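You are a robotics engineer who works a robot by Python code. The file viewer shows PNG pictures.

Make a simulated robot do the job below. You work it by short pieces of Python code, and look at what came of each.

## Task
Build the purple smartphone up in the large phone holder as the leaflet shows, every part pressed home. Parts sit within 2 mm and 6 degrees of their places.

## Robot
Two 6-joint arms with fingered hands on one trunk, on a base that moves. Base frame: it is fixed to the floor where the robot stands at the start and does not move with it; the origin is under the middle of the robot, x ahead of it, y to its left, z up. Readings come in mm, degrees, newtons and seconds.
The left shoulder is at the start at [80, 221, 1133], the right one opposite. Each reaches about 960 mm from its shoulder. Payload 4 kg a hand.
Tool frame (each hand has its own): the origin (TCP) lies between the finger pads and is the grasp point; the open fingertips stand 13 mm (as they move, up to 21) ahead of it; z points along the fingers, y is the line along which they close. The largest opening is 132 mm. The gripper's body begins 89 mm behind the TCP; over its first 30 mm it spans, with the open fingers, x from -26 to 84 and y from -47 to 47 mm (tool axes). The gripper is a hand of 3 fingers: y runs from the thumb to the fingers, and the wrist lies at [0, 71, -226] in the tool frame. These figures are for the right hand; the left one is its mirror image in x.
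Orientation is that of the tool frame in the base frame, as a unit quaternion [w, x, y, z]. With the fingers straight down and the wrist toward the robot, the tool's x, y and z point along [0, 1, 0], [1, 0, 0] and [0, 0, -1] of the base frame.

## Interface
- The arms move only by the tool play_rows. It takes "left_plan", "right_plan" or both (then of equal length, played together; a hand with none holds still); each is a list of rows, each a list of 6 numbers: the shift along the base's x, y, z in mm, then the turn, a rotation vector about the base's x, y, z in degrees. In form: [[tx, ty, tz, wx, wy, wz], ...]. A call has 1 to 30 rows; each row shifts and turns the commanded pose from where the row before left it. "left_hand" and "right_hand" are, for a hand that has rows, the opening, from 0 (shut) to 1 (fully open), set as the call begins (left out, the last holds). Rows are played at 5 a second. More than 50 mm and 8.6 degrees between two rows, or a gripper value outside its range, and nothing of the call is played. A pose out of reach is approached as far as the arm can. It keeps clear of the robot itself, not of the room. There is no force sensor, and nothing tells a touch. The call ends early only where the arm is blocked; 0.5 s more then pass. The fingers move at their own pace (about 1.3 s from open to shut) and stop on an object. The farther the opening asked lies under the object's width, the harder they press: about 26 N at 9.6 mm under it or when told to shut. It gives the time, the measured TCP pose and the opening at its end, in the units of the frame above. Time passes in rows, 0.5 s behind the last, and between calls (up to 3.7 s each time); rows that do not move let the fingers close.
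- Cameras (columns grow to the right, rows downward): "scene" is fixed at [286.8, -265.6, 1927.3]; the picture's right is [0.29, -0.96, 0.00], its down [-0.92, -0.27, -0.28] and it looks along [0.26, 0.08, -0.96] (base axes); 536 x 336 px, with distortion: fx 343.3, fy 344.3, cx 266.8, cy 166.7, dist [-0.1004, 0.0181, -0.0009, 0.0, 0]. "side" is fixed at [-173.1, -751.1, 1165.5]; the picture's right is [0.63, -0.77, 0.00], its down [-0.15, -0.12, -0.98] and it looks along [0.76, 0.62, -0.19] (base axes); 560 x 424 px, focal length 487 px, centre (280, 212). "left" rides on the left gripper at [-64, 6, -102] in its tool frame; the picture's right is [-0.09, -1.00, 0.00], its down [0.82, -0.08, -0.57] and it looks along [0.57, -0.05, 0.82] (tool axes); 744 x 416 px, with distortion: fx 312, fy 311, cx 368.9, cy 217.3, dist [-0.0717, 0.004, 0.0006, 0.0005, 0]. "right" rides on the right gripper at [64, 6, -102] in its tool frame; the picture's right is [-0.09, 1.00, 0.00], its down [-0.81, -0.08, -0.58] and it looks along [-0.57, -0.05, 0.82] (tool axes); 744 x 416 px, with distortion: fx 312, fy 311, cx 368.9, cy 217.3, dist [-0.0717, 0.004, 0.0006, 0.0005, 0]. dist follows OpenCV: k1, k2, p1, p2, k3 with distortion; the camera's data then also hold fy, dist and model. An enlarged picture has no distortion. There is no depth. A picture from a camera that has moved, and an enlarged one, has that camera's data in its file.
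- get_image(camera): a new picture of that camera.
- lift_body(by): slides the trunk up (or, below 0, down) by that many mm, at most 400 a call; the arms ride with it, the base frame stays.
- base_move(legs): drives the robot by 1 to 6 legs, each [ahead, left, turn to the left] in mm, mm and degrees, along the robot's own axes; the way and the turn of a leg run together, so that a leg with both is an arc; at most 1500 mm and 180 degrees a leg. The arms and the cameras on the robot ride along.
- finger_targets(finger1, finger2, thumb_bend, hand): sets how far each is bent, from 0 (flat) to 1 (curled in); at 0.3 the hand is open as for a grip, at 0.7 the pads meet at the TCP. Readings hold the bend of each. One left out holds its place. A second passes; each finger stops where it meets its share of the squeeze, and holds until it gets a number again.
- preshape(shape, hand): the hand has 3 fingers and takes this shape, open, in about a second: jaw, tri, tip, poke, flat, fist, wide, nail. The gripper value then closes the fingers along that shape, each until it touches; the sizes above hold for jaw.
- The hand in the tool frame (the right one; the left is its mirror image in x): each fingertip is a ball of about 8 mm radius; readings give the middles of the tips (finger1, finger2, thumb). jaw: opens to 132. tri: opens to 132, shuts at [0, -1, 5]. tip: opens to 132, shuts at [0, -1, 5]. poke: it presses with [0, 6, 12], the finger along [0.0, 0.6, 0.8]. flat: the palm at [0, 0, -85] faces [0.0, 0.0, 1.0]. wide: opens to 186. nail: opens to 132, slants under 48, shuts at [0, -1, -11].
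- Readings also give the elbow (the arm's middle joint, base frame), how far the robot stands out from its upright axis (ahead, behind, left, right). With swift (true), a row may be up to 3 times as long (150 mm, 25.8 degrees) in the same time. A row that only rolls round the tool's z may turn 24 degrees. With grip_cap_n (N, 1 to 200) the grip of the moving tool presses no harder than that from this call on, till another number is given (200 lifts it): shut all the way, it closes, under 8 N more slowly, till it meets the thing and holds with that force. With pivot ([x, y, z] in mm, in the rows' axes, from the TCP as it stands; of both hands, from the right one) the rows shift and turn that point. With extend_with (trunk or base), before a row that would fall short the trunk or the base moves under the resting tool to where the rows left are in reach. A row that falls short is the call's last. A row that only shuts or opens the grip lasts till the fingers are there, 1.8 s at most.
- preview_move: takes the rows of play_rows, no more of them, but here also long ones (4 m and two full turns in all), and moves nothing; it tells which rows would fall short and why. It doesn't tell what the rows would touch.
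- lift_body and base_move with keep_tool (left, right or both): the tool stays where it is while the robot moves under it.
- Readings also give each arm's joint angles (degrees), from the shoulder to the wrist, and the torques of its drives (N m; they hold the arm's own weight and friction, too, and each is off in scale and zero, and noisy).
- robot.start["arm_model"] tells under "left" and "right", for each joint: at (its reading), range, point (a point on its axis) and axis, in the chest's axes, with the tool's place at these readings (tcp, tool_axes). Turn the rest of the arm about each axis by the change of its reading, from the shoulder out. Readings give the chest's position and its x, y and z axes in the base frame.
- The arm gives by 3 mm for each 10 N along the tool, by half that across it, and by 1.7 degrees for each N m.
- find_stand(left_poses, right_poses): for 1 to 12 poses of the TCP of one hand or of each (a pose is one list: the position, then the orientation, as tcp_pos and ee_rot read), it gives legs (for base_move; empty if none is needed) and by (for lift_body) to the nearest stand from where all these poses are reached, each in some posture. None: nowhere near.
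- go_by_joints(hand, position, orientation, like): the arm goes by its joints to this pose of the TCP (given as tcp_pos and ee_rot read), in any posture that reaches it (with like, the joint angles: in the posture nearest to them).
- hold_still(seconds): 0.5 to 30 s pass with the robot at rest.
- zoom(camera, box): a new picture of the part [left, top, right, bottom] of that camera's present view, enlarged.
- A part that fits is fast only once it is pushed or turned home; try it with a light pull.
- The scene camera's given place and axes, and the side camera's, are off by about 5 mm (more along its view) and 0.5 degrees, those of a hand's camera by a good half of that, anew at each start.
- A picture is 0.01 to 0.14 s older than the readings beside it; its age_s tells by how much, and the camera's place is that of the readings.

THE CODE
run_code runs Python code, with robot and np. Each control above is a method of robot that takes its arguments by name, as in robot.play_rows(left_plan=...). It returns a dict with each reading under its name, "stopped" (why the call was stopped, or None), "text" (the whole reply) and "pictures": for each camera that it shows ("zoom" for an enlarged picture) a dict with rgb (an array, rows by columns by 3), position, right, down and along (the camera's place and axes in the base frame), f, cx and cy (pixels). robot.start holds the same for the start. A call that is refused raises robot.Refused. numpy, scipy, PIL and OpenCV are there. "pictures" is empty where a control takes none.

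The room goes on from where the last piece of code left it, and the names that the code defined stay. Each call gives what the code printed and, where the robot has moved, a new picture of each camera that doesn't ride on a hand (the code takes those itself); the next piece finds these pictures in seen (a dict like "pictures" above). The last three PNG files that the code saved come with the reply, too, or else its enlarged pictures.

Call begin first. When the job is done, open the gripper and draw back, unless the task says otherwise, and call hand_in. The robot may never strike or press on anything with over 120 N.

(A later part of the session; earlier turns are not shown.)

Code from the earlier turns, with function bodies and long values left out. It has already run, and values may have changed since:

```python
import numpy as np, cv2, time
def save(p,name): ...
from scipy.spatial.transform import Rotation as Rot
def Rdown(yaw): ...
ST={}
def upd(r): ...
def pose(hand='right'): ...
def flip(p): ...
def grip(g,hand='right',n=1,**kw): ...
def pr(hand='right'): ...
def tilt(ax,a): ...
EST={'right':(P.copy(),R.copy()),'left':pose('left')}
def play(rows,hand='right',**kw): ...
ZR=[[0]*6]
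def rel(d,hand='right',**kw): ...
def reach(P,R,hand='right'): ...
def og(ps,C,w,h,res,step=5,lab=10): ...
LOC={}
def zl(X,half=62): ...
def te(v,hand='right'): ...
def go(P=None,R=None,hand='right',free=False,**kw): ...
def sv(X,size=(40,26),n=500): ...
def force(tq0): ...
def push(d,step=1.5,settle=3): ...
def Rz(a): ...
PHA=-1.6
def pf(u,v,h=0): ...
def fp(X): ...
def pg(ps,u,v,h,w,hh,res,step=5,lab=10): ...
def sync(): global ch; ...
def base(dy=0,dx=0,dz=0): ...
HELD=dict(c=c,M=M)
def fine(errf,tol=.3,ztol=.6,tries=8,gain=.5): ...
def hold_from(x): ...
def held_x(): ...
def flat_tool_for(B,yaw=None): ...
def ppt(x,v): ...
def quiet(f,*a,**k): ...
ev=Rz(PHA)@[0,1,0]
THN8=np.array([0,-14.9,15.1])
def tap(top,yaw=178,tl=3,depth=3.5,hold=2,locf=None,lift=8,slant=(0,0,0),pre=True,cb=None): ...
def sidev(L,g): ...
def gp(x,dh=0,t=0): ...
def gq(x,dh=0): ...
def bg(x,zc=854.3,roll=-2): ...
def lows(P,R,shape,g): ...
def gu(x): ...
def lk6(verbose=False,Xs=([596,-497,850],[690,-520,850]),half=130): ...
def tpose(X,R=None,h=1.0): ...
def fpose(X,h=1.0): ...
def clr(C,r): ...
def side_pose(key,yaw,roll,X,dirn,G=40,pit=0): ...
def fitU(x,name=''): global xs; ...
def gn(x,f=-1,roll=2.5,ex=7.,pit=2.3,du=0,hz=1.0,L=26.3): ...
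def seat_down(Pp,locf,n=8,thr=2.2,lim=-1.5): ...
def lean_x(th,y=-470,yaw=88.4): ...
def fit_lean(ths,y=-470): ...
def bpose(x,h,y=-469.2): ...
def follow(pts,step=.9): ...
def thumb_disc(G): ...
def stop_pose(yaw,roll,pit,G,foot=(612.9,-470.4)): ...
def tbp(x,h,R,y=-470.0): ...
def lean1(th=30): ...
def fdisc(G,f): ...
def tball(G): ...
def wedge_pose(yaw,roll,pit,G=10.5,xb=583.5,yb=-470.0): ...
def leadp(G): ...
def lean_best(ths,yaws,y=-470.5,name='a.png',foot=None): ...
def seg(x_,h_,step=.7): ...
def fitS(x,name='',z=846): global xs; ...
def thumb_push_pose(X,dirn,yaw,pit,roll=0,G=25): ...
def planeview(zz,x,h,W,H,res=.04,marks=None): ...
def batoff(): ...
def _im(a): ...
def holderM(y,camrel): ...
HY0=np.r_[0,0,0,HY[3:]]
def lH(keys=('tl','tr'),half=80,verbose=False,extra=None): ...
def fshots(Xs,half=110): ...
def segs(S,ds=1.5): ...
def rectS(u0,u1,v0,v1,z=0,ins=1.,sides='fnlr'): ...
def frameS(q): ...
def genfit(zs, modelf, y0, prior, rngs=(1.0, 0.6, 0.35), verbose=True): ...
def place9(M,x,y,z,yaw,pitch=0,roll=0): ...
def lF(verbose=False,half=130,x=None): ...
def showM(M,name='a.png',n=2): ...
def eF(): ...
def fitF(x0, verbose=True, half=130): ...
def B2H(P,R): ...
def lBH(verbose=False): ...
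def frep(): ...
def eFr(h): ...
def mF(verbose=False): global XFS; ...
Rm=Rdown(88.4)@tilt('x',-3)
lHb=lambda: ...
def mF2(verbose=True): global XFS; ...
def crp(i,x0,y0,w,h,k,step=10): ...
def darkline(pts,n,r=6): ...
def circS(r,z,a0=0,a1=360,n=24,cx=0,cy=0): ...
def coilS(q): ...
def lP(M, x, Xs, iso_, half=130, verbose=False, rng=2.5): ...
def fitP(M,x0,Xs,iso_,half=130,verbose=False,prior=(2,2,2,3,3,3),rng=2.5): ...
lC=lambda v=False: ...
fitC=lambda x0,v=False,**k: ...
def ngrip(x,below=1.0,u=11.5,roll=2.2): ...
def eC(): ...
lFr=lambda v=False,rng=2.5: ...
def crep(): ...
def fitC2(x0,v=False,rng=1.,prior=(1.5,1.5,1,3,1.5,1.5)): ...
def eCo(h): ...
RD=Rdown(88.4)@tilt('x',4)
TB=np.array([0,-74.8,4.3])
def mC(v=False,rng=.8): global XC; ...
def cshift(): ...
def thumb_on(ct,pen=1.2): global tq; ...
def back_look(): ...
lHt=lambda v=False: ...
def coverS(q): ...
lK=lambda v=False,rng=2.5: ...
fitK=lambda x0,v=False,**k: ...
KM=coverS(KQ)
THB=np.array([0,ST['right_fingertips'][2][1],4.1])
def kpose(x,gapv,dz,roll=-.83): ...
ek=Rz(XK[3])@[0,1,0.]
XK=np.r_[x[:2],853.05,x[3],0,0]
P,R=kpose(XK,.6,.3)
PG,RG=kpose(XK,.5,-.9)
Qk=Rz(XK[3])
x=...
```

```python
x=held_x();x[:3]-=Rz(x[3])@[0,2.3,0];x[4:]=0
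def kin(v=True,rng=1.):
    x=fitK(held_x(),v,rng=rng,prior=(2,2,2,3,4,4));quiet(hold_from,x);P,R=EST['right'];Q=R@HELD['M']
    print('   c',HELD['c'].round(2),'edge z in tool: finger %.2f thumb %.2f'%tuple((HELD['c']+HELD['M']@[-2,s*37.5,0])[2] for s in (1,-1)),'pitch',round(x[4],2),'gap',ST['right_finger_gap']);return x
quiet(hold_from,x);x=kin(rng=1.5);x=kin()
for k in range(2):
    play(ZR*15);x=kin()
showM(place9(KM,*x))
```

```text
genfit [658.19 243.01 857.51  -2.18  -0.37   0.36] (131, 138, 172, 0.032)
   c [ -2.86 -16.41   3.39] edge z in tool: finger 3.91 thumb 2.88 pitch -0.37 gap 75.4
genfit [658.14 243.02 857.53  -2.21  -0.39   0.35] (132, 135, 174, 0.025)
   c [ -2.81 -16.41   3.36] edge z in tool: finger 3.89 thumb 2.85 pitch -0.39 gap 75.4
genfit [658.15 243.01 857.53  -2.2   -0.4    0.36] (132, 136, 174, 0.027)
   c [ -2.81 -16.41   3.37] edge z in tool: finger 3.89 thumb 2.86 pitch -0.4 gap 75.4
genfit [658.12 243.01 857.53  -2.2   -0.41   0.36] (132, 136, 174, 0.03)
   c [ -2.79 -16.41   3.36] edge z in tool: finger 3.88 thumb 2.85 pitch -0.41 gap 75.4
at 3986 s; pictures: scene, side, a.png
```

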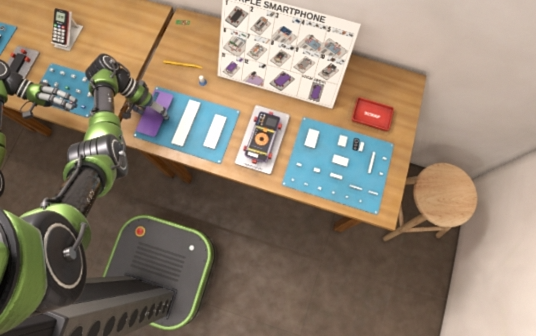

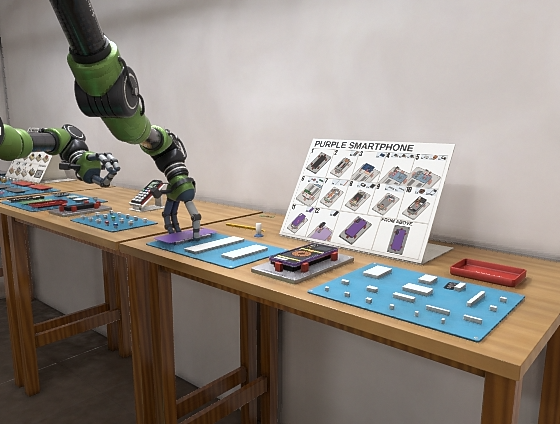

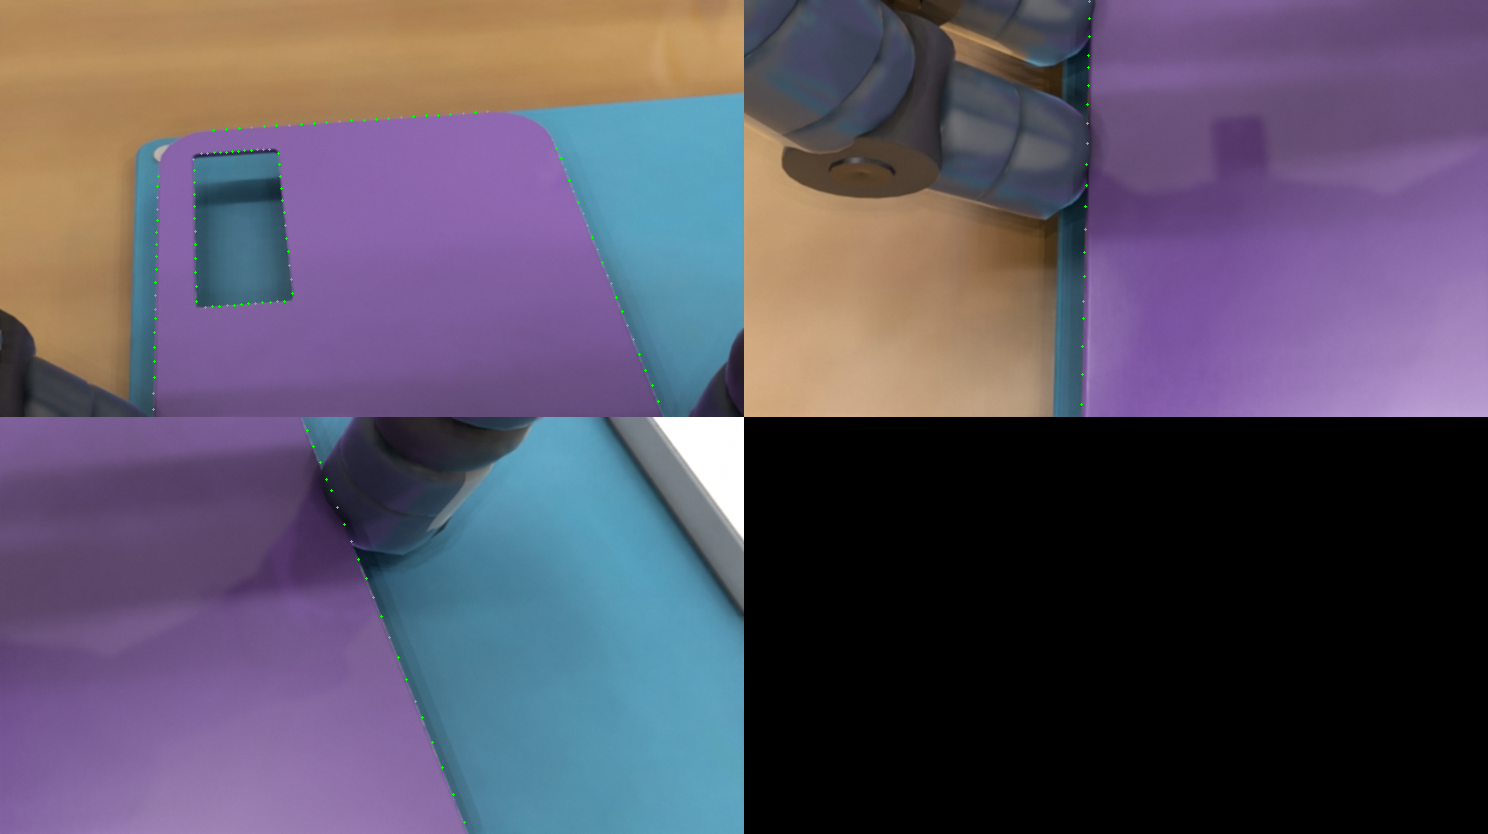

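```python
def glide(P,R=None,step=14):
    P0,R0=EST['right'];R=R0 if R is None else R;d=np.array(P)-P0;w=Rot.from_matrix(R@R0.T).as_rotvec(degrees=True)
    n=int(np.ceil(np.linalg.norm(d)/step*1.5))+2;s=np.diff(np.interp(np.linspace(0,1,n+1),np.linspace(0,1,200),(lambda t:t*t*(3-2*t))(np.linspace(0,1,200))))
    assert reach(P,R)[0]>1
    return play([list(d*k)+list(w*k) for k in s]+ZR*2)
push([0,0,10],step=2,settle=1)
BK=pf(0,0,7.2)
P,R=flat_tool_for(np.array([668,5,867.5]));glide(P,R);x=kin()
if abs(HELD['c'][2]-3.36)<.8:
    P,R=flat_tool_for(np.array([669,0,889]));glide(P,R,6)
    P,R=flat_tool_for(BK+[0,0,15]);glide(P,R);pr()
    print(pose()[0]-EST['right'][0]);sync();lH(('tl','tr','bl','br'),70,True);x=kin();print(fp(x[:3]),x[3]-PHA,x[4:])
save(flip(LOC['p']),'a.png')
```

```text
genfit [668.11   4.98 867.31  -1.87  -0.17   0.06] (130, 136, 174, 0.045)
   c [ -2.97 -16.42   3.55] edge z in tool: finger 4.05 thumb 3.06 pitch -0.17 gap 75.4
[670.5, -117.9, 892.5] 75.4 fingers [0.58, 0.58, 0.39] [[12.6, 28.4, 6.0], [-12.3, 27.6, 4.6], [-0.6, -62.4, 4.1]]
[0.2  1.15 0.32]
loc_edges [-1.09  0.78 -0.83  0.02  0.02  0.09] (89, 141, 0.017)
genfit [ 672.07 -133.43  887.68   -1.4     0.12   -0.16] (135, 142, 174, 0.03)
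   c [ -3.12 -16.41   3.76] edge z in tool: finger 4.27 thumb 3.28 pitch 0.12 gap 75.4
[-0.79  2.05 21.48] 0.20401412519442919 [ 0.12 -0.16]
at 4000 s; pictures: scene, side, a.png
```

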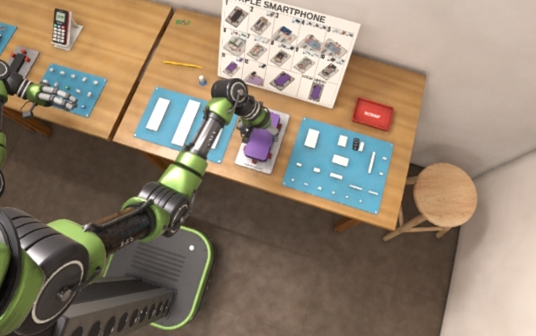

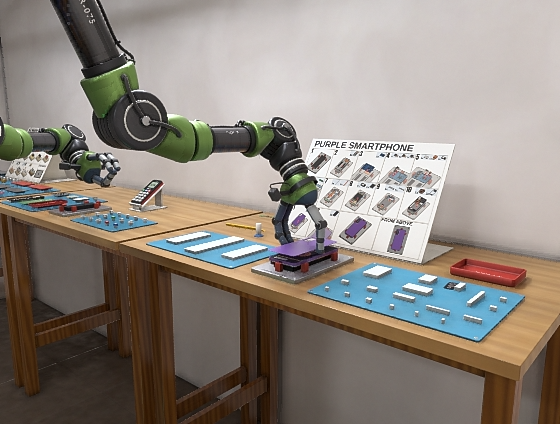

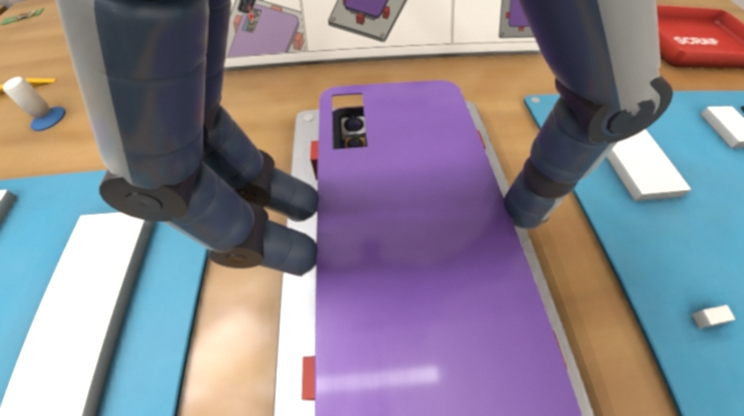

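```python
def bycover(X,cam):
    x=held_x();t=(x[2]-cam[2])/(X[:,2]-cam[2]);Y=(cam+(X-cam)*t[:,None]-x[:3])@Rz(x[3]);return (np.abs(Y[:,0])<83.5)&(np.abs(Y[:,1])<38.3)
lHk=lambda v=False: lH(('tl','tr','bl','br'),70,v,extra=bycover)
def krep():
    x=held_x();print('cover',(fp(x[:3])-fp(BK)).round(2),'yaw',round(x[3]-PHA,2),x[4:].round(2));return x
lHk(True);krep()
P,R=flat_tool_for(BK+[0,0,7.5]);go(P,R,step=3);lHk(True);lHk(True);krep();M=holderM(HY0,fp(LOC['cam'][0]))[0];showM(M[~bycover(M[:,:3],LOC['cam'][0])])
x=kin();krep();save(sv(pf(0,-37,8),(170,60),1300),'b.png')
```

```text
loc_edges [-0.05 -0.12 -0.09  0.03 -0.02  0.08] (63, 63, 0.017)
cover [-0.77  2.07 14.21] yaw 0.28 [ 0.1  -0.12]
loc_edges [-0.15 -0.18  0.2   0.03 -0.03  0.05] (103, 107, 0.02)
loc_edges [-0.05 -0.1  -0.02  0.03 -0.03  0.05] (102, 105, 0.021)
cover [-0.14 -0.09  7.72] yaw -0.23 [-0.15  0.07]
genfit [ 672.61 -135.59  881.13   -1.88   -0.11    0.05] (128, 141, 174, 0.038)
   c [ -3.09 -16.41   3.76] edge z in tool: finger 4.27 thumb 3.28 pitch -0.11 gap 75.4
cover [-0.19 -0.09  7.73] yaw -0.28 [-0.11  0.05]
at 4001 s; pictures: scene, side, a.png, b.png
```

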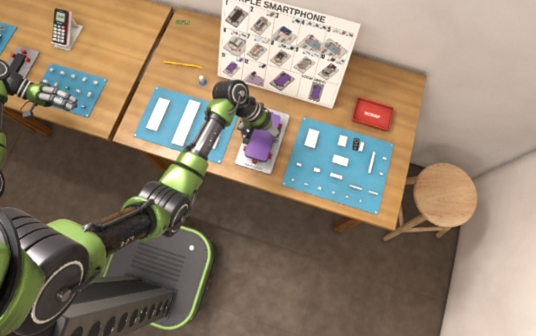

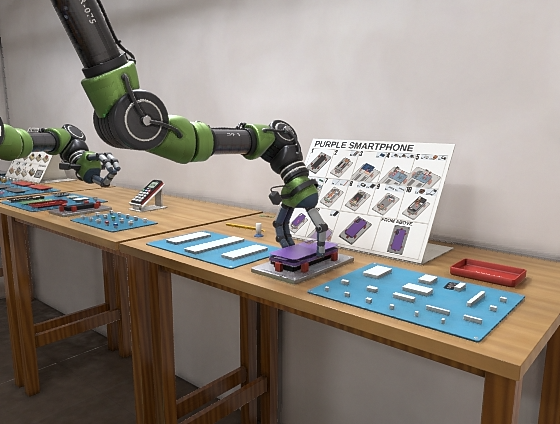

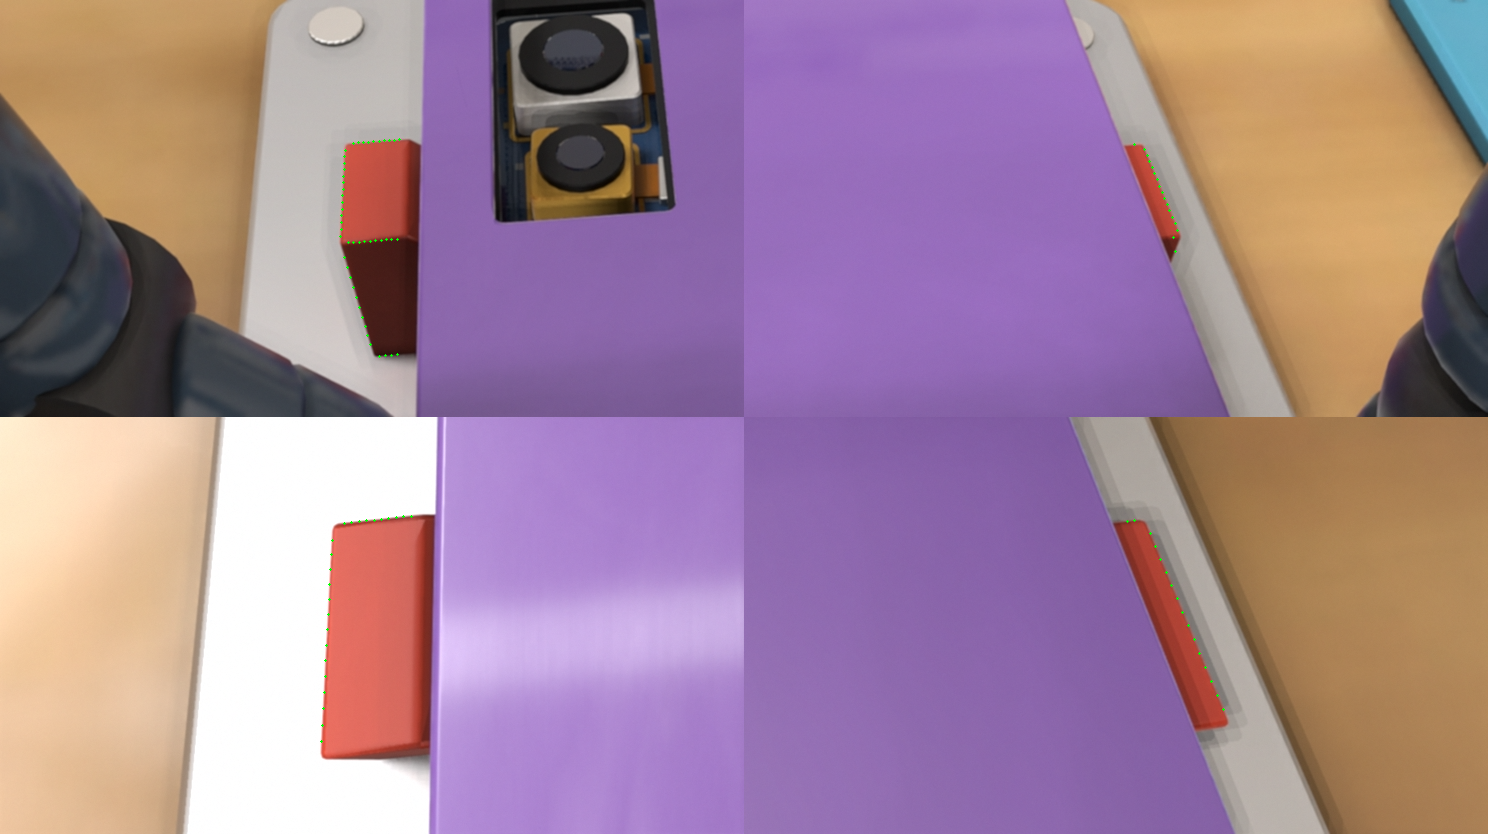

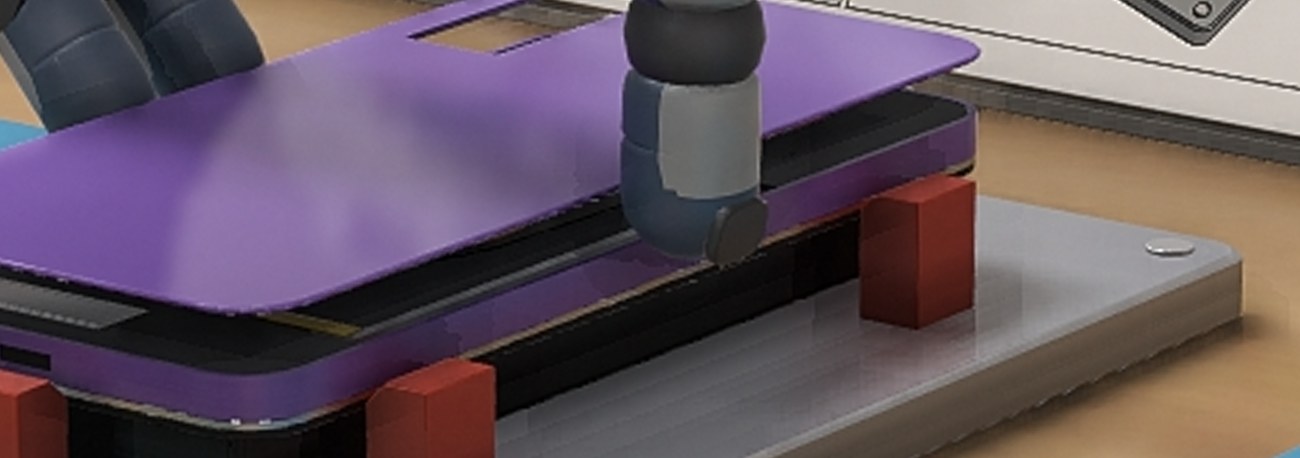

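```python
P,R=flat_tool_for(BK+[0,0,4.5]);go(P,R,step=1.5);lHk();x=kin(False);krep()
P,R=flat_tool_for(BK+[0,0,2.8]);go(P,R,step=1.);lHk();krep()
def eK(h):
    def f():
        lHk();return BK+[0,0,h]-held_x()[:3]
    return f
fine(eK(2.2),tol=.25,ztol=.6,tries=5,gain=.55);x=kin(False);krep()
for k in range(6):
    e=BK-held_x()[:3];push(list(np.clip(e[:2]*.4,-.2,.2))+[-.6],step=.8);lHk();x=kin(False);krep()
    if fp(x[:3])[2]<7.55: break
save(np.vstack([sv(pf(70,-33,4),(60,24),1300),sv(pf(-65,-33,4),(60,24),1300)]),'b.png');showM(place9(KM,*x))
```

```text
c [ -3.14 -16.42   3.78] edge z in tool: finger 4.28 thumb 3.30 pitch -0.1 gap 75.4
cover [0.24 0.18 4.43] yaw 0.24 [-0.1   0.11]
cover [ 0.27 -0.1   2.94] yaw 0.25 [-0.1   0.08]
  e [-0.26  0.1  -0.74];  e [-0.26  0.08 -0.77];  e [-0.26  0.2   0.  ];  e [-0.27  0.2  -0.02];  e [-0.03 -0.53 -0.22];
   c [ -3.07 -16.42   3.76] edge z in tool: finger 4.25 thumb 3.29 pitch -0.24 gap 75.4
cover [-0.06  0.52  2.45] yaw 0.18 [-0.24  0.03]
   c [ -3.12 -16.43   3.78] edge z in tool: finger 4.32 thumb 3.28 pitch -0.23 gap 75.4
cover [0.   0.28 1.62] yaw 0.16 [-0.23  0.02]
   c [ -3.07 -16.4    3.77] edge z in tool: finger 4.26 thumb 3.30 pitch -0.2 gap 75.4
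cover [0.01 0.15 0.95] yaw 0.19 [-0.2   0.09]
   c [ -3.04 -16.34   3.75] edge z in tool: finger 4.24 thumb 3.31 pitch -0.38 gap 75.4
cover [0.01 0.08 0.29] yaw 0.18 [-0.38  0.15]
at 4010 s; pictures: scene, side, b.png, a.png
```

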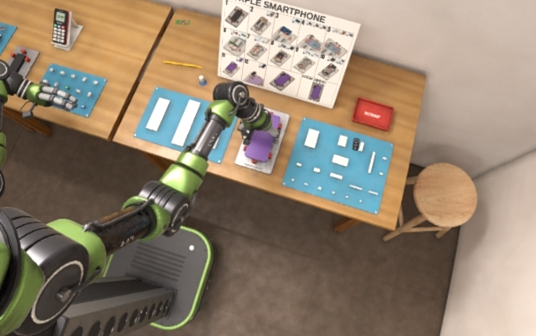

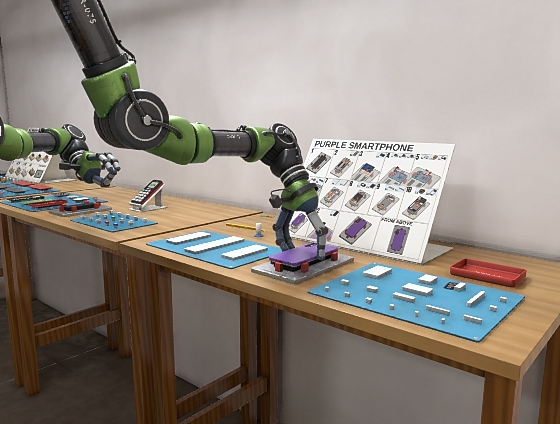

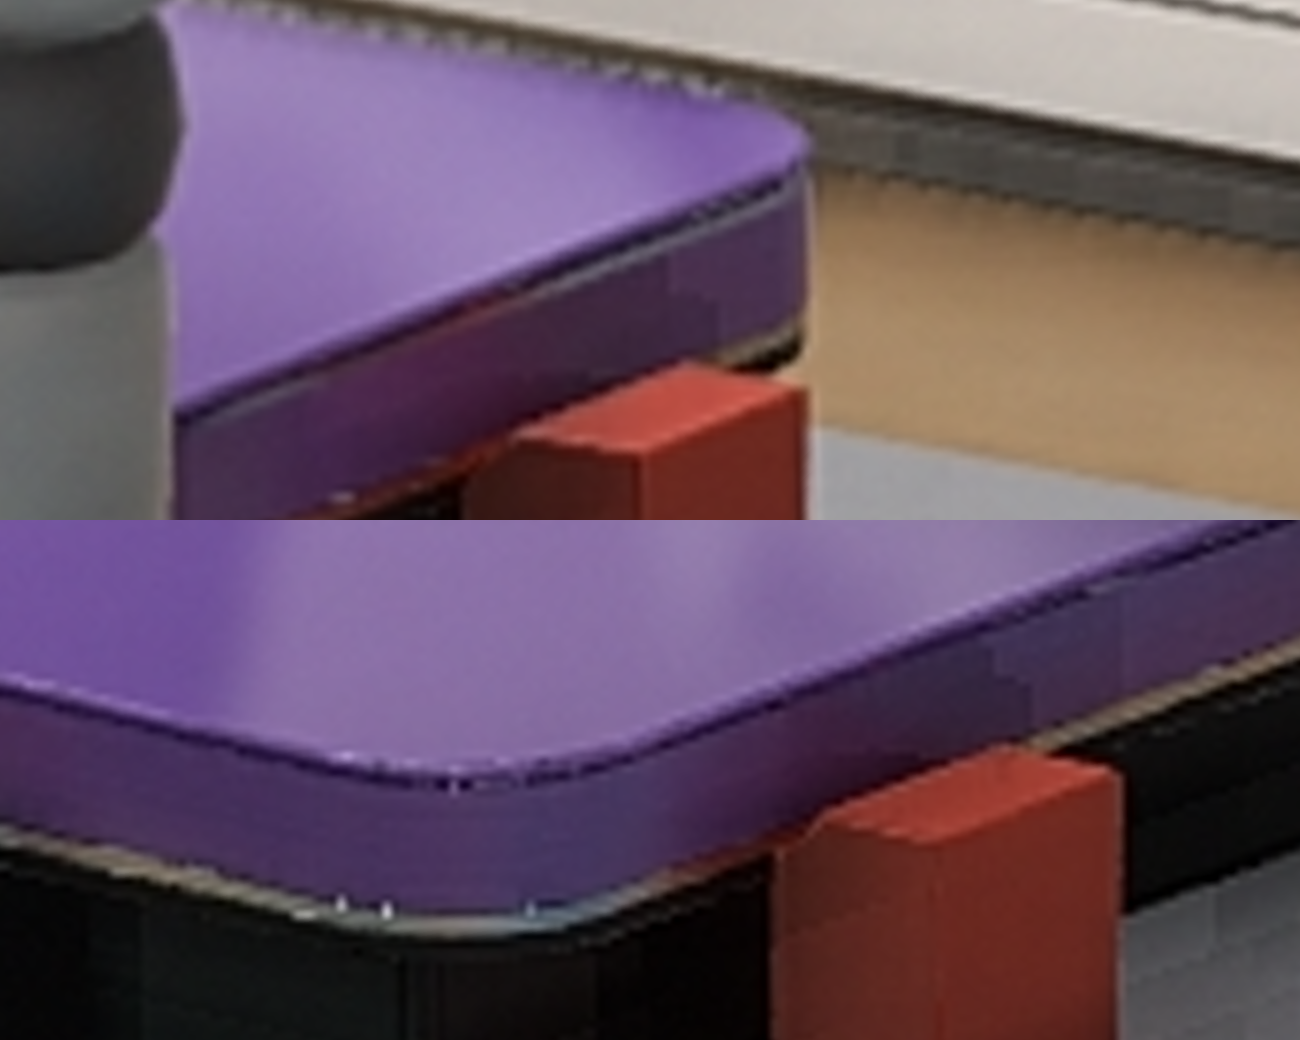

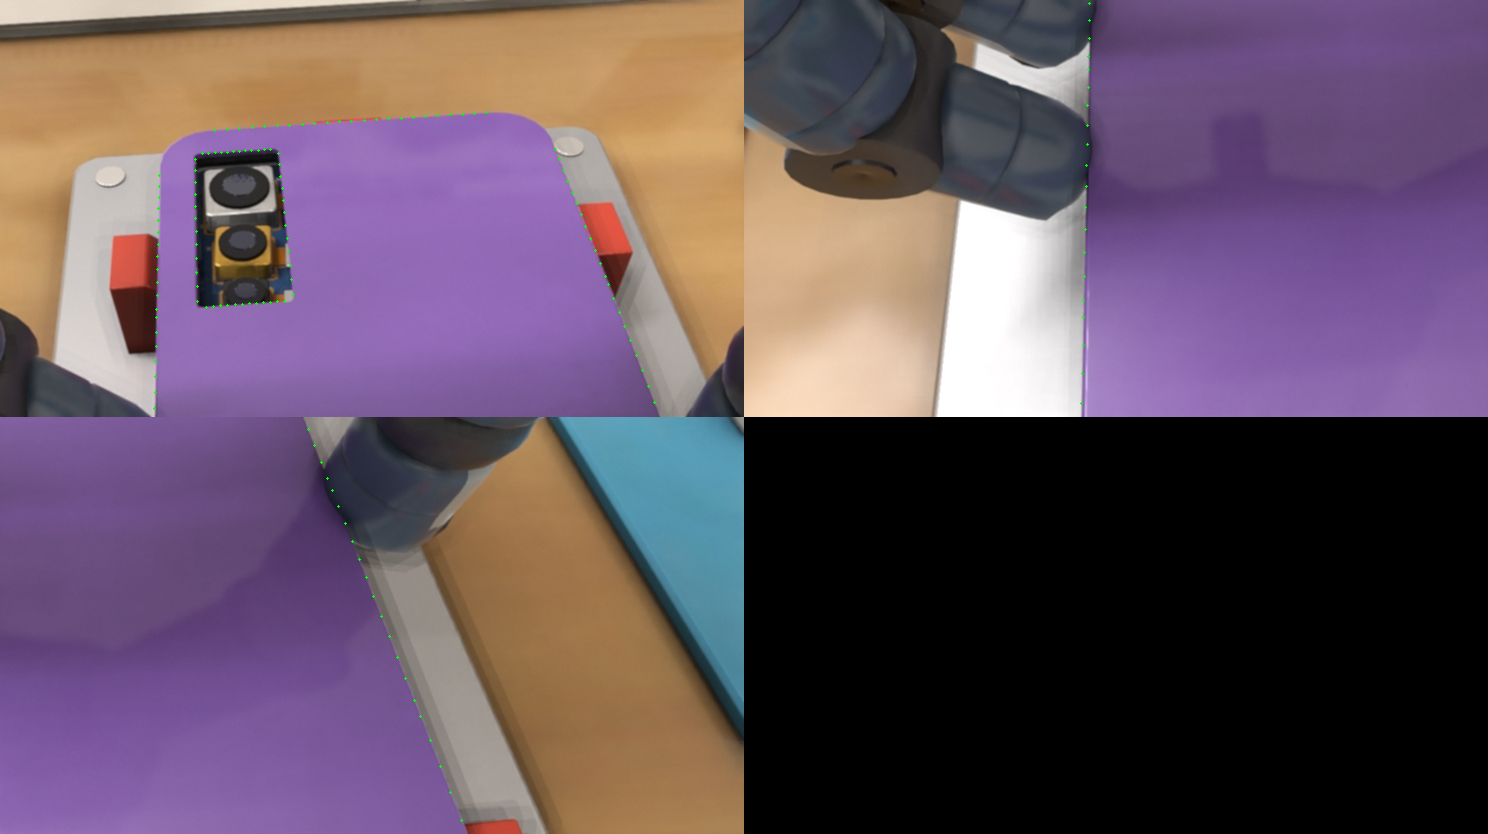

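```python
push([0,0,-.6],step=.6);lHk();x=kin(False);XK=krep()
upd(robot.finger_targets(finger1=.52,finger2=.52,thumb_bend=.33,hand='right'));pr()
push([0,0,24],step=4);upd(robot.preshape(shape='jaw',hand='right'));grip(1,grip_cap_n=200)
go(pf(0,0,33),Rdown(88.4))
def mK(v=False):
    global XK
    lH(('tl','tr','bl','br'),70,v);XK=fitK(XK,v,rng=1.);print('cover',fp(XK[:3]).round(2),'yaw',round(XK[3]-PHA,2),XK[4:].round(2))
mK(True);showM(place9(KM,*XK));SK0=np.vstack([sv(pf(70,-33,4),(60,24),1300),sv(pf(-65,-33,4),(60,24),1300)]);save(SK0,'b.png');save(flip(LOC['p']),'c.png')
```

```text
c [ -3.04 -16.34   3.78] edge z in tool: finger 4.27 thumb 3.34 pitch -0.41 gap 75.4
cover [0.   0.09 0.26] yaw 0.19 [-0.41  0.14]
[670.7, -119.9, 878.2] 84.6 fingers [0.54, 0.54, 0.36] [[12.2, 34.4, 6.0], [-12.0, 33.6, 5.3], [0.8, -63.7, 5.4]]
loc_edges [-0.34  0.15 -0.06  0.01 -0.01 -0.01] (139, 144, 0.023)
genfit [ 671.13 -134.88  874.5    -1.45   -0.34   -0.13] (127, 139, 180, 0.049)
cover [-1.69  0.57  8.3 ] yaw 0.15 [-0.34 -0.13]
at 4016 s; pictures: scene, side, a.png, b.png, c.png
```

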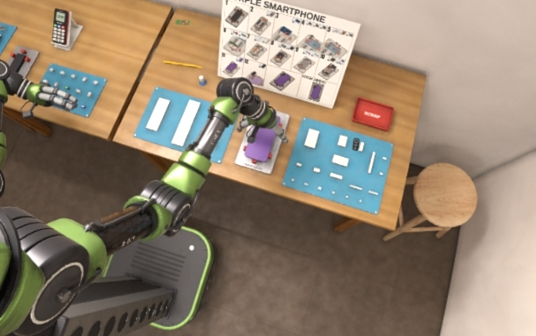

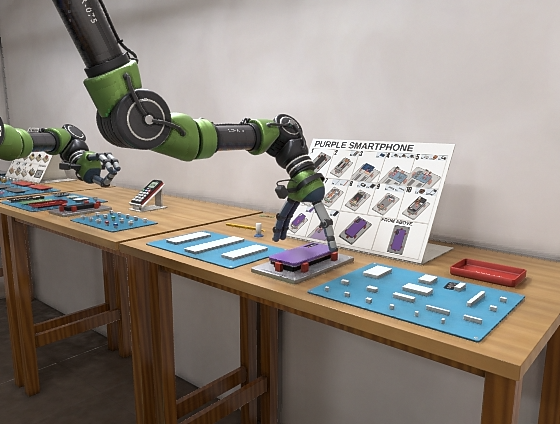

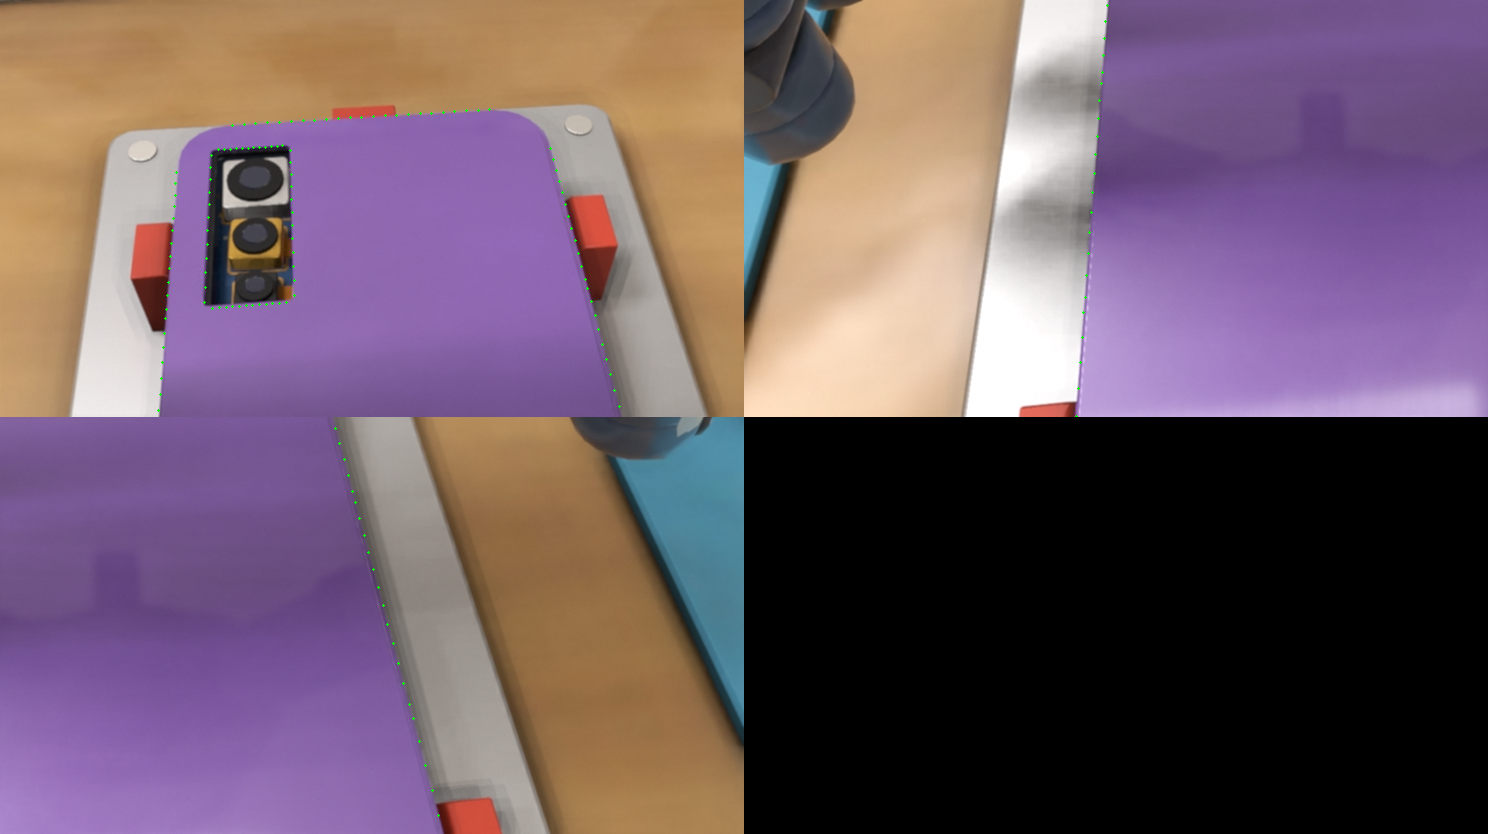

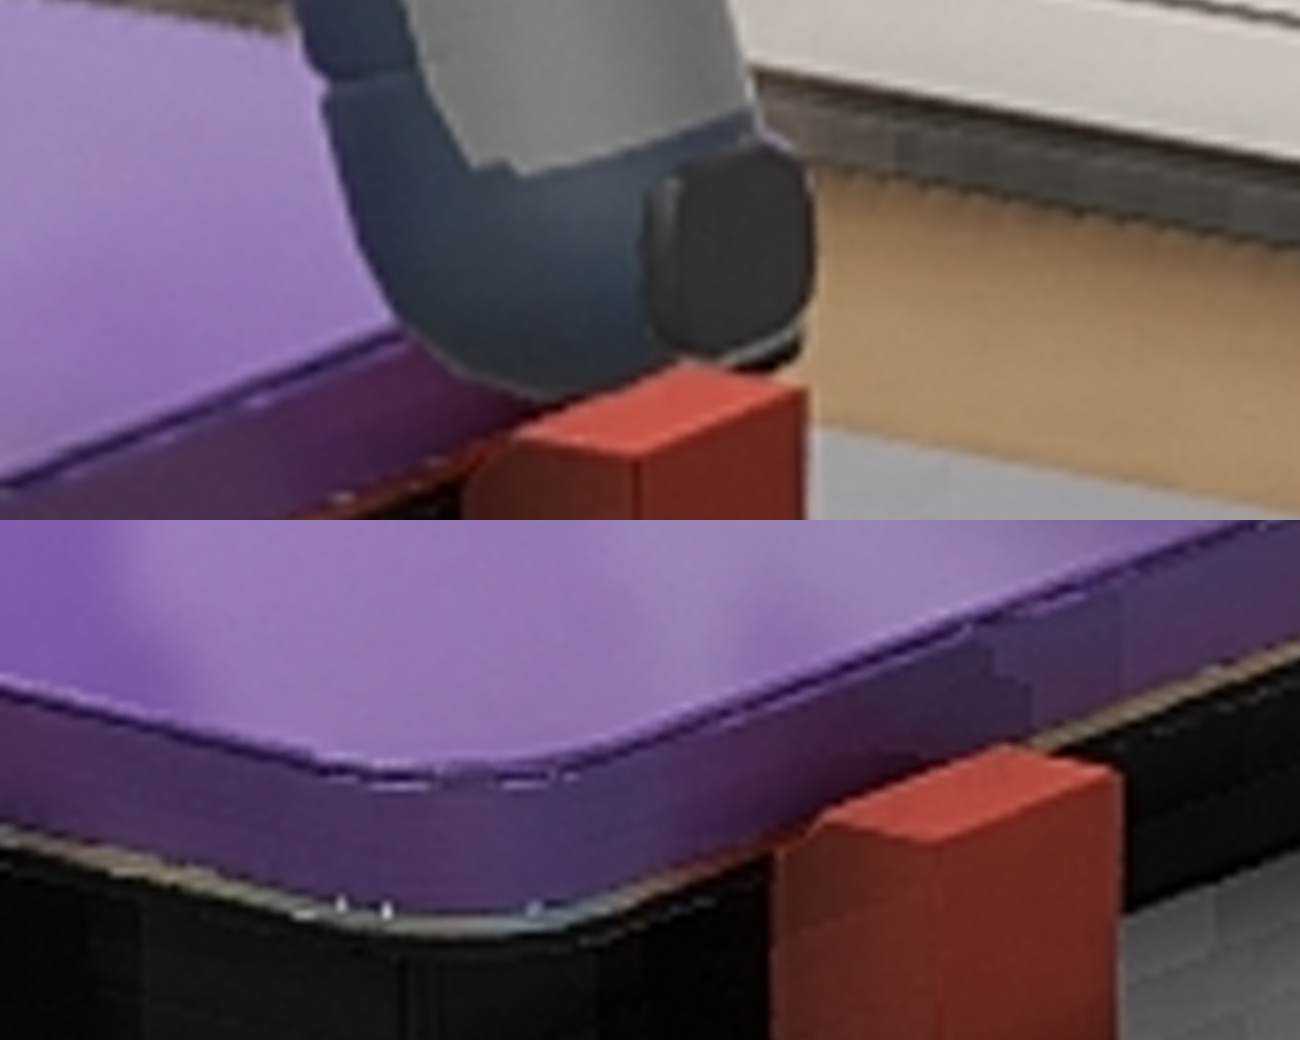

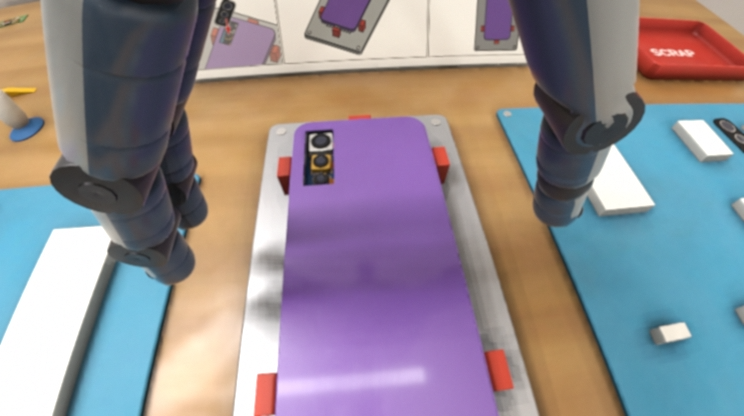

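```python
def wfit(v=False):
    z=zl(pf(55,23,7),75);W_=KM[:48]
    y=genfit([z],lambda y:place9(W_,y[0],y[1],pf(0,0,7.1)[2],y[2]),np.r_[pf(-.4,.4)[:2],PHA],[2,2,1],rngs=(1,.5,.3),verbose=v)
    c=fp(ppt(np.r_[y[:2],0,y[2],0,0],[55.1,22.9,0]));print('window centre',c[:2].round(2),'yaw',round(y[2]-PHA,2));return pg([z],55,23,7.1,30,50,.07,1,5)
A=[wfit(True)]
top=pf(5,0,7.1)
go(top-Rm@THN8+[0,0,16],Rm,right_hand=.08);play(ZR*4);lHt(True)
f=tap(top,88.4,3,depth=6,hold=4,locf=lHt,lift=12)
go(pf(0,0,33),Rdown(88.4),right_hand=1.);play(ZR*3);lHt(True);A.append(wfit(True));save(np.hstack(A),'a.png')
SK1=np.vstack([sv(pf(70,-33,4),(60,24),1300),sv(pf(-65,-33,4),(60,24),1300)]);save(np.vstack([SK0[520:],SK1[520:]]),'b.png')
```

```text
genfit [ 672.81 -134.41   -1.57] (45, 48, 48, 0.075)
window centre [55.07 24.02] yaw 0.03
loc_edges [ 0.4  -0.42 -0.08 -0.   -0.    0.01] (44, 48, 0.003)
tap F 7.2
loc_edges [-0.62 -0.13 -0.3   0.02 -0.03 -0.07] (140, 144, 0.029)
genfit [ 672.6  -135.29   -1.57] (43, 48, 48, 0.072)
window centre [54.88 23.14] yaw 0.03
at 4029 s; pictures: scene, side, a.png, b.png
```

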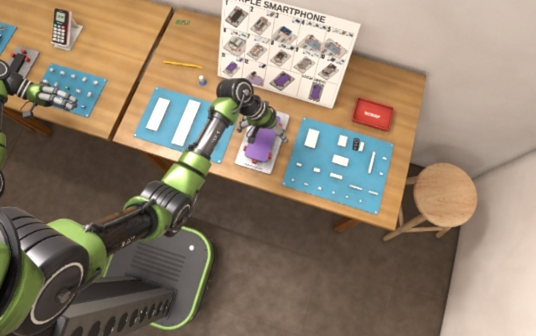

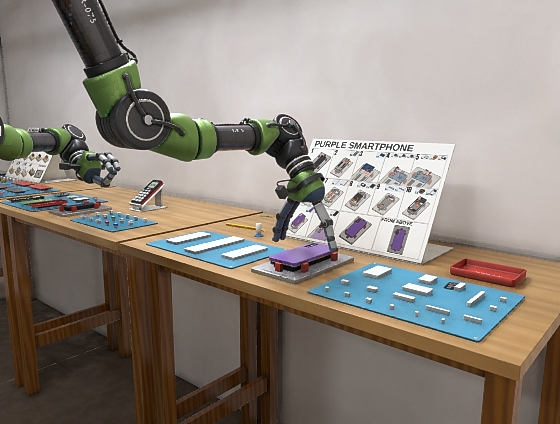

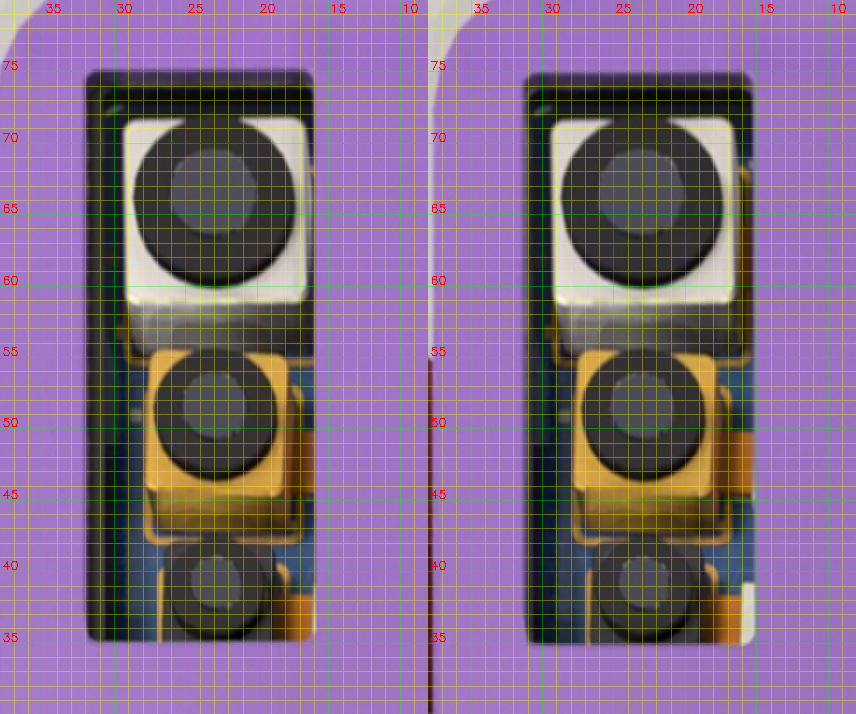

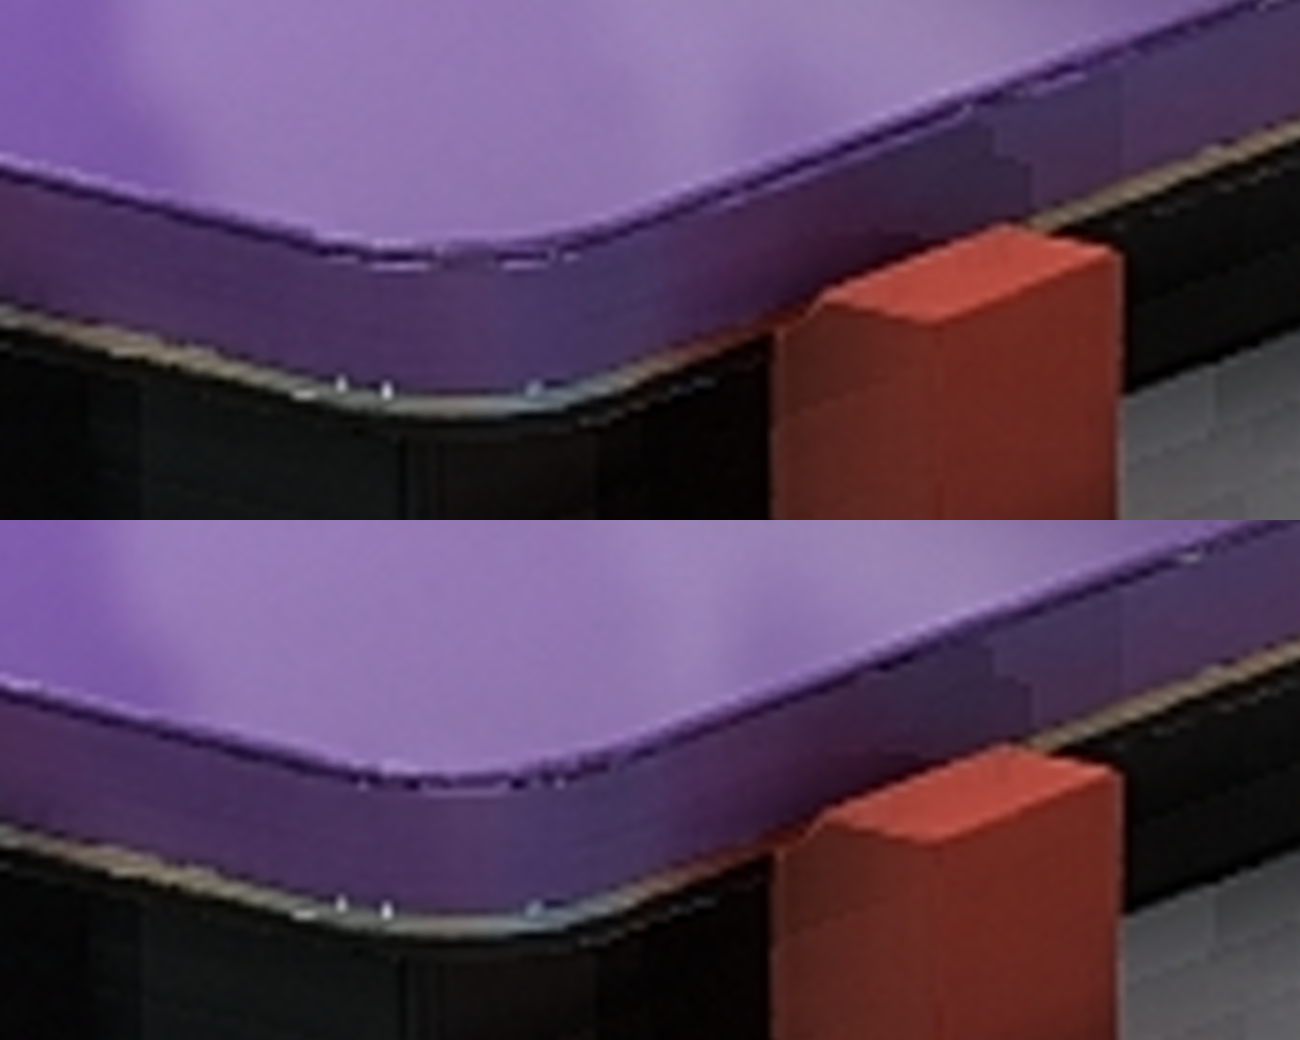

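```python
for (u,v),lf_ in (((62,-12),lambda v=False: lH(('tl','tr'),70,v)),((-62,0),lambda v=False: lH(('bl','br','b'),70,v))):
    top=pf(u,v,7.1);go(top-Rm@THN8+[0,0,16],Rm,right_hand=.08,step=20);play(ZR*2);lf_(True)
    tap(top,88.4,3,depth=6,hold=4,locf=lf_,lift=12)
go(pf(0,0,33),Rdown(88.4),right_hand=1.);play(ZR*3);lHt();A=[wfit()]
ct=pf(0,0,7.1);Pd=ct+[0,0,8.7]-RD@TB;lL=lambda: lH(('tl','bl'),80)
go(Pd+[0,0,16],RD,step=15);lL();go(Pd+[0,0,4],RD,step=4);lL();push(list((ct+[0,0,10.2]-te(TB))),step=1.5);lL();tq=ST['right_joint torques']
for k in range(7):
    if te(TB)[2]-ct[2]<7.8: break
    push([0,0,-.6],step=.6);lL()
print((te(TB)-ct).round(2),force(tq));push(list(ev*3.5),step=1.);lL();print((te(TB)-ct).round(2))
push([0,0,6],step=1.);rel([0,0,18],step=6);go(pf(0,0,33),Rdown(88.4),step=15);lHt();A.append(wfit());save(np.hstack(A),'a.png')
```

```text
loc_edges [-0.08 -0.28 -0.08 -0.02  0.01  0.06] (66, 87, 0.02)
tap F 7.7
loc_edges [-1.47  0.51  0.33 -0.01  0.01  0.04] (72, 93, 0.02)
tap F 9.4
window centre [54.92 23.07] yaw 0.03
[ 0.93 -0.03  7.32] 1.767761659181286
[1.1  3.46 7.2 ]
window centre [54.9  23.08] yaw 0.04
at 4068 s; pictures: scene, side, a.png
```

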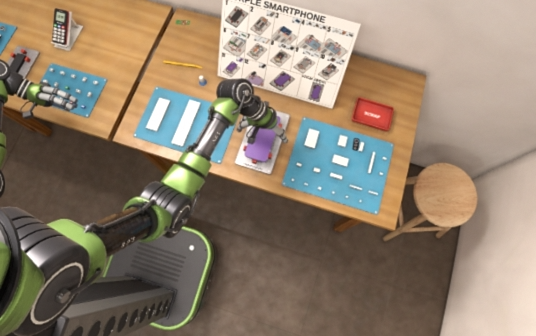

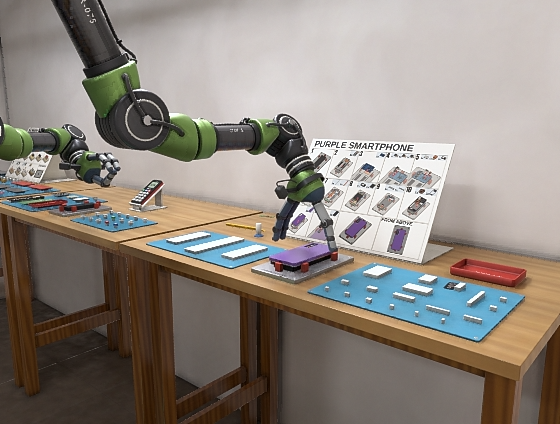

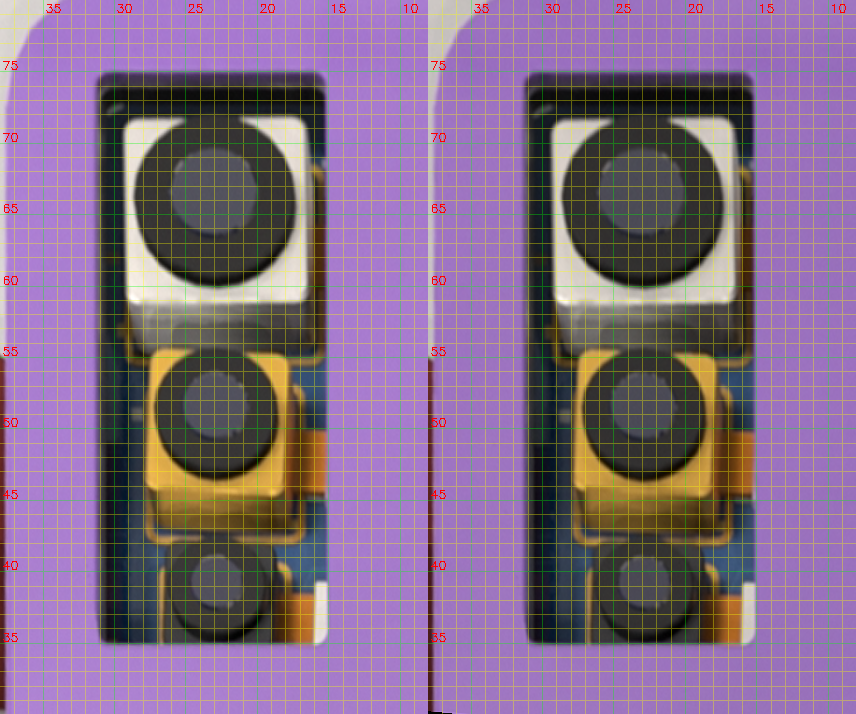

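```python
go([670,-100,925],Rdown(88.4));base(dy=-340);pr()
go([700,-445,892],Rdown(88.4));sync();lk6(True,Xs=([690,-502,850],[700,-520,850]),half=150);print(EST['right'][0]-pose()[0])
zs=[zl(X,130) for X in ([742,-445,846],[735,-400,850],[690,-420,848],[690,-485,848])]
save(np.hstack([og(zs,[715,-445,846],130,130,.18),og(zs,[715,-445,852.25],130,130,.18)]),'a.png');save(flip(LOC['p']),'b.png');save(sv([742,-442,846],(70,30),1300),'c.png')
```

```text
None [108.6, -100.5, 0.3]
chest [ 113.5  -97.9 1506.7]
[670.7, -440.6, 924.4] 131.4 jaw [0.3, 0.3, 0.3] [[12.3, 73.9, 5.6], [-11.9, 74.1, 5.5], [0.4, -74.7, 4.3]]
loc_edges [-1.38 -0.33 -0.06 -0.    0.    0.  ] (108, 269, 0.033)
[-1.38 -0.33 -0.06]
at 4074 s; pictures: scene, side, a.png, b.png, c.png
```

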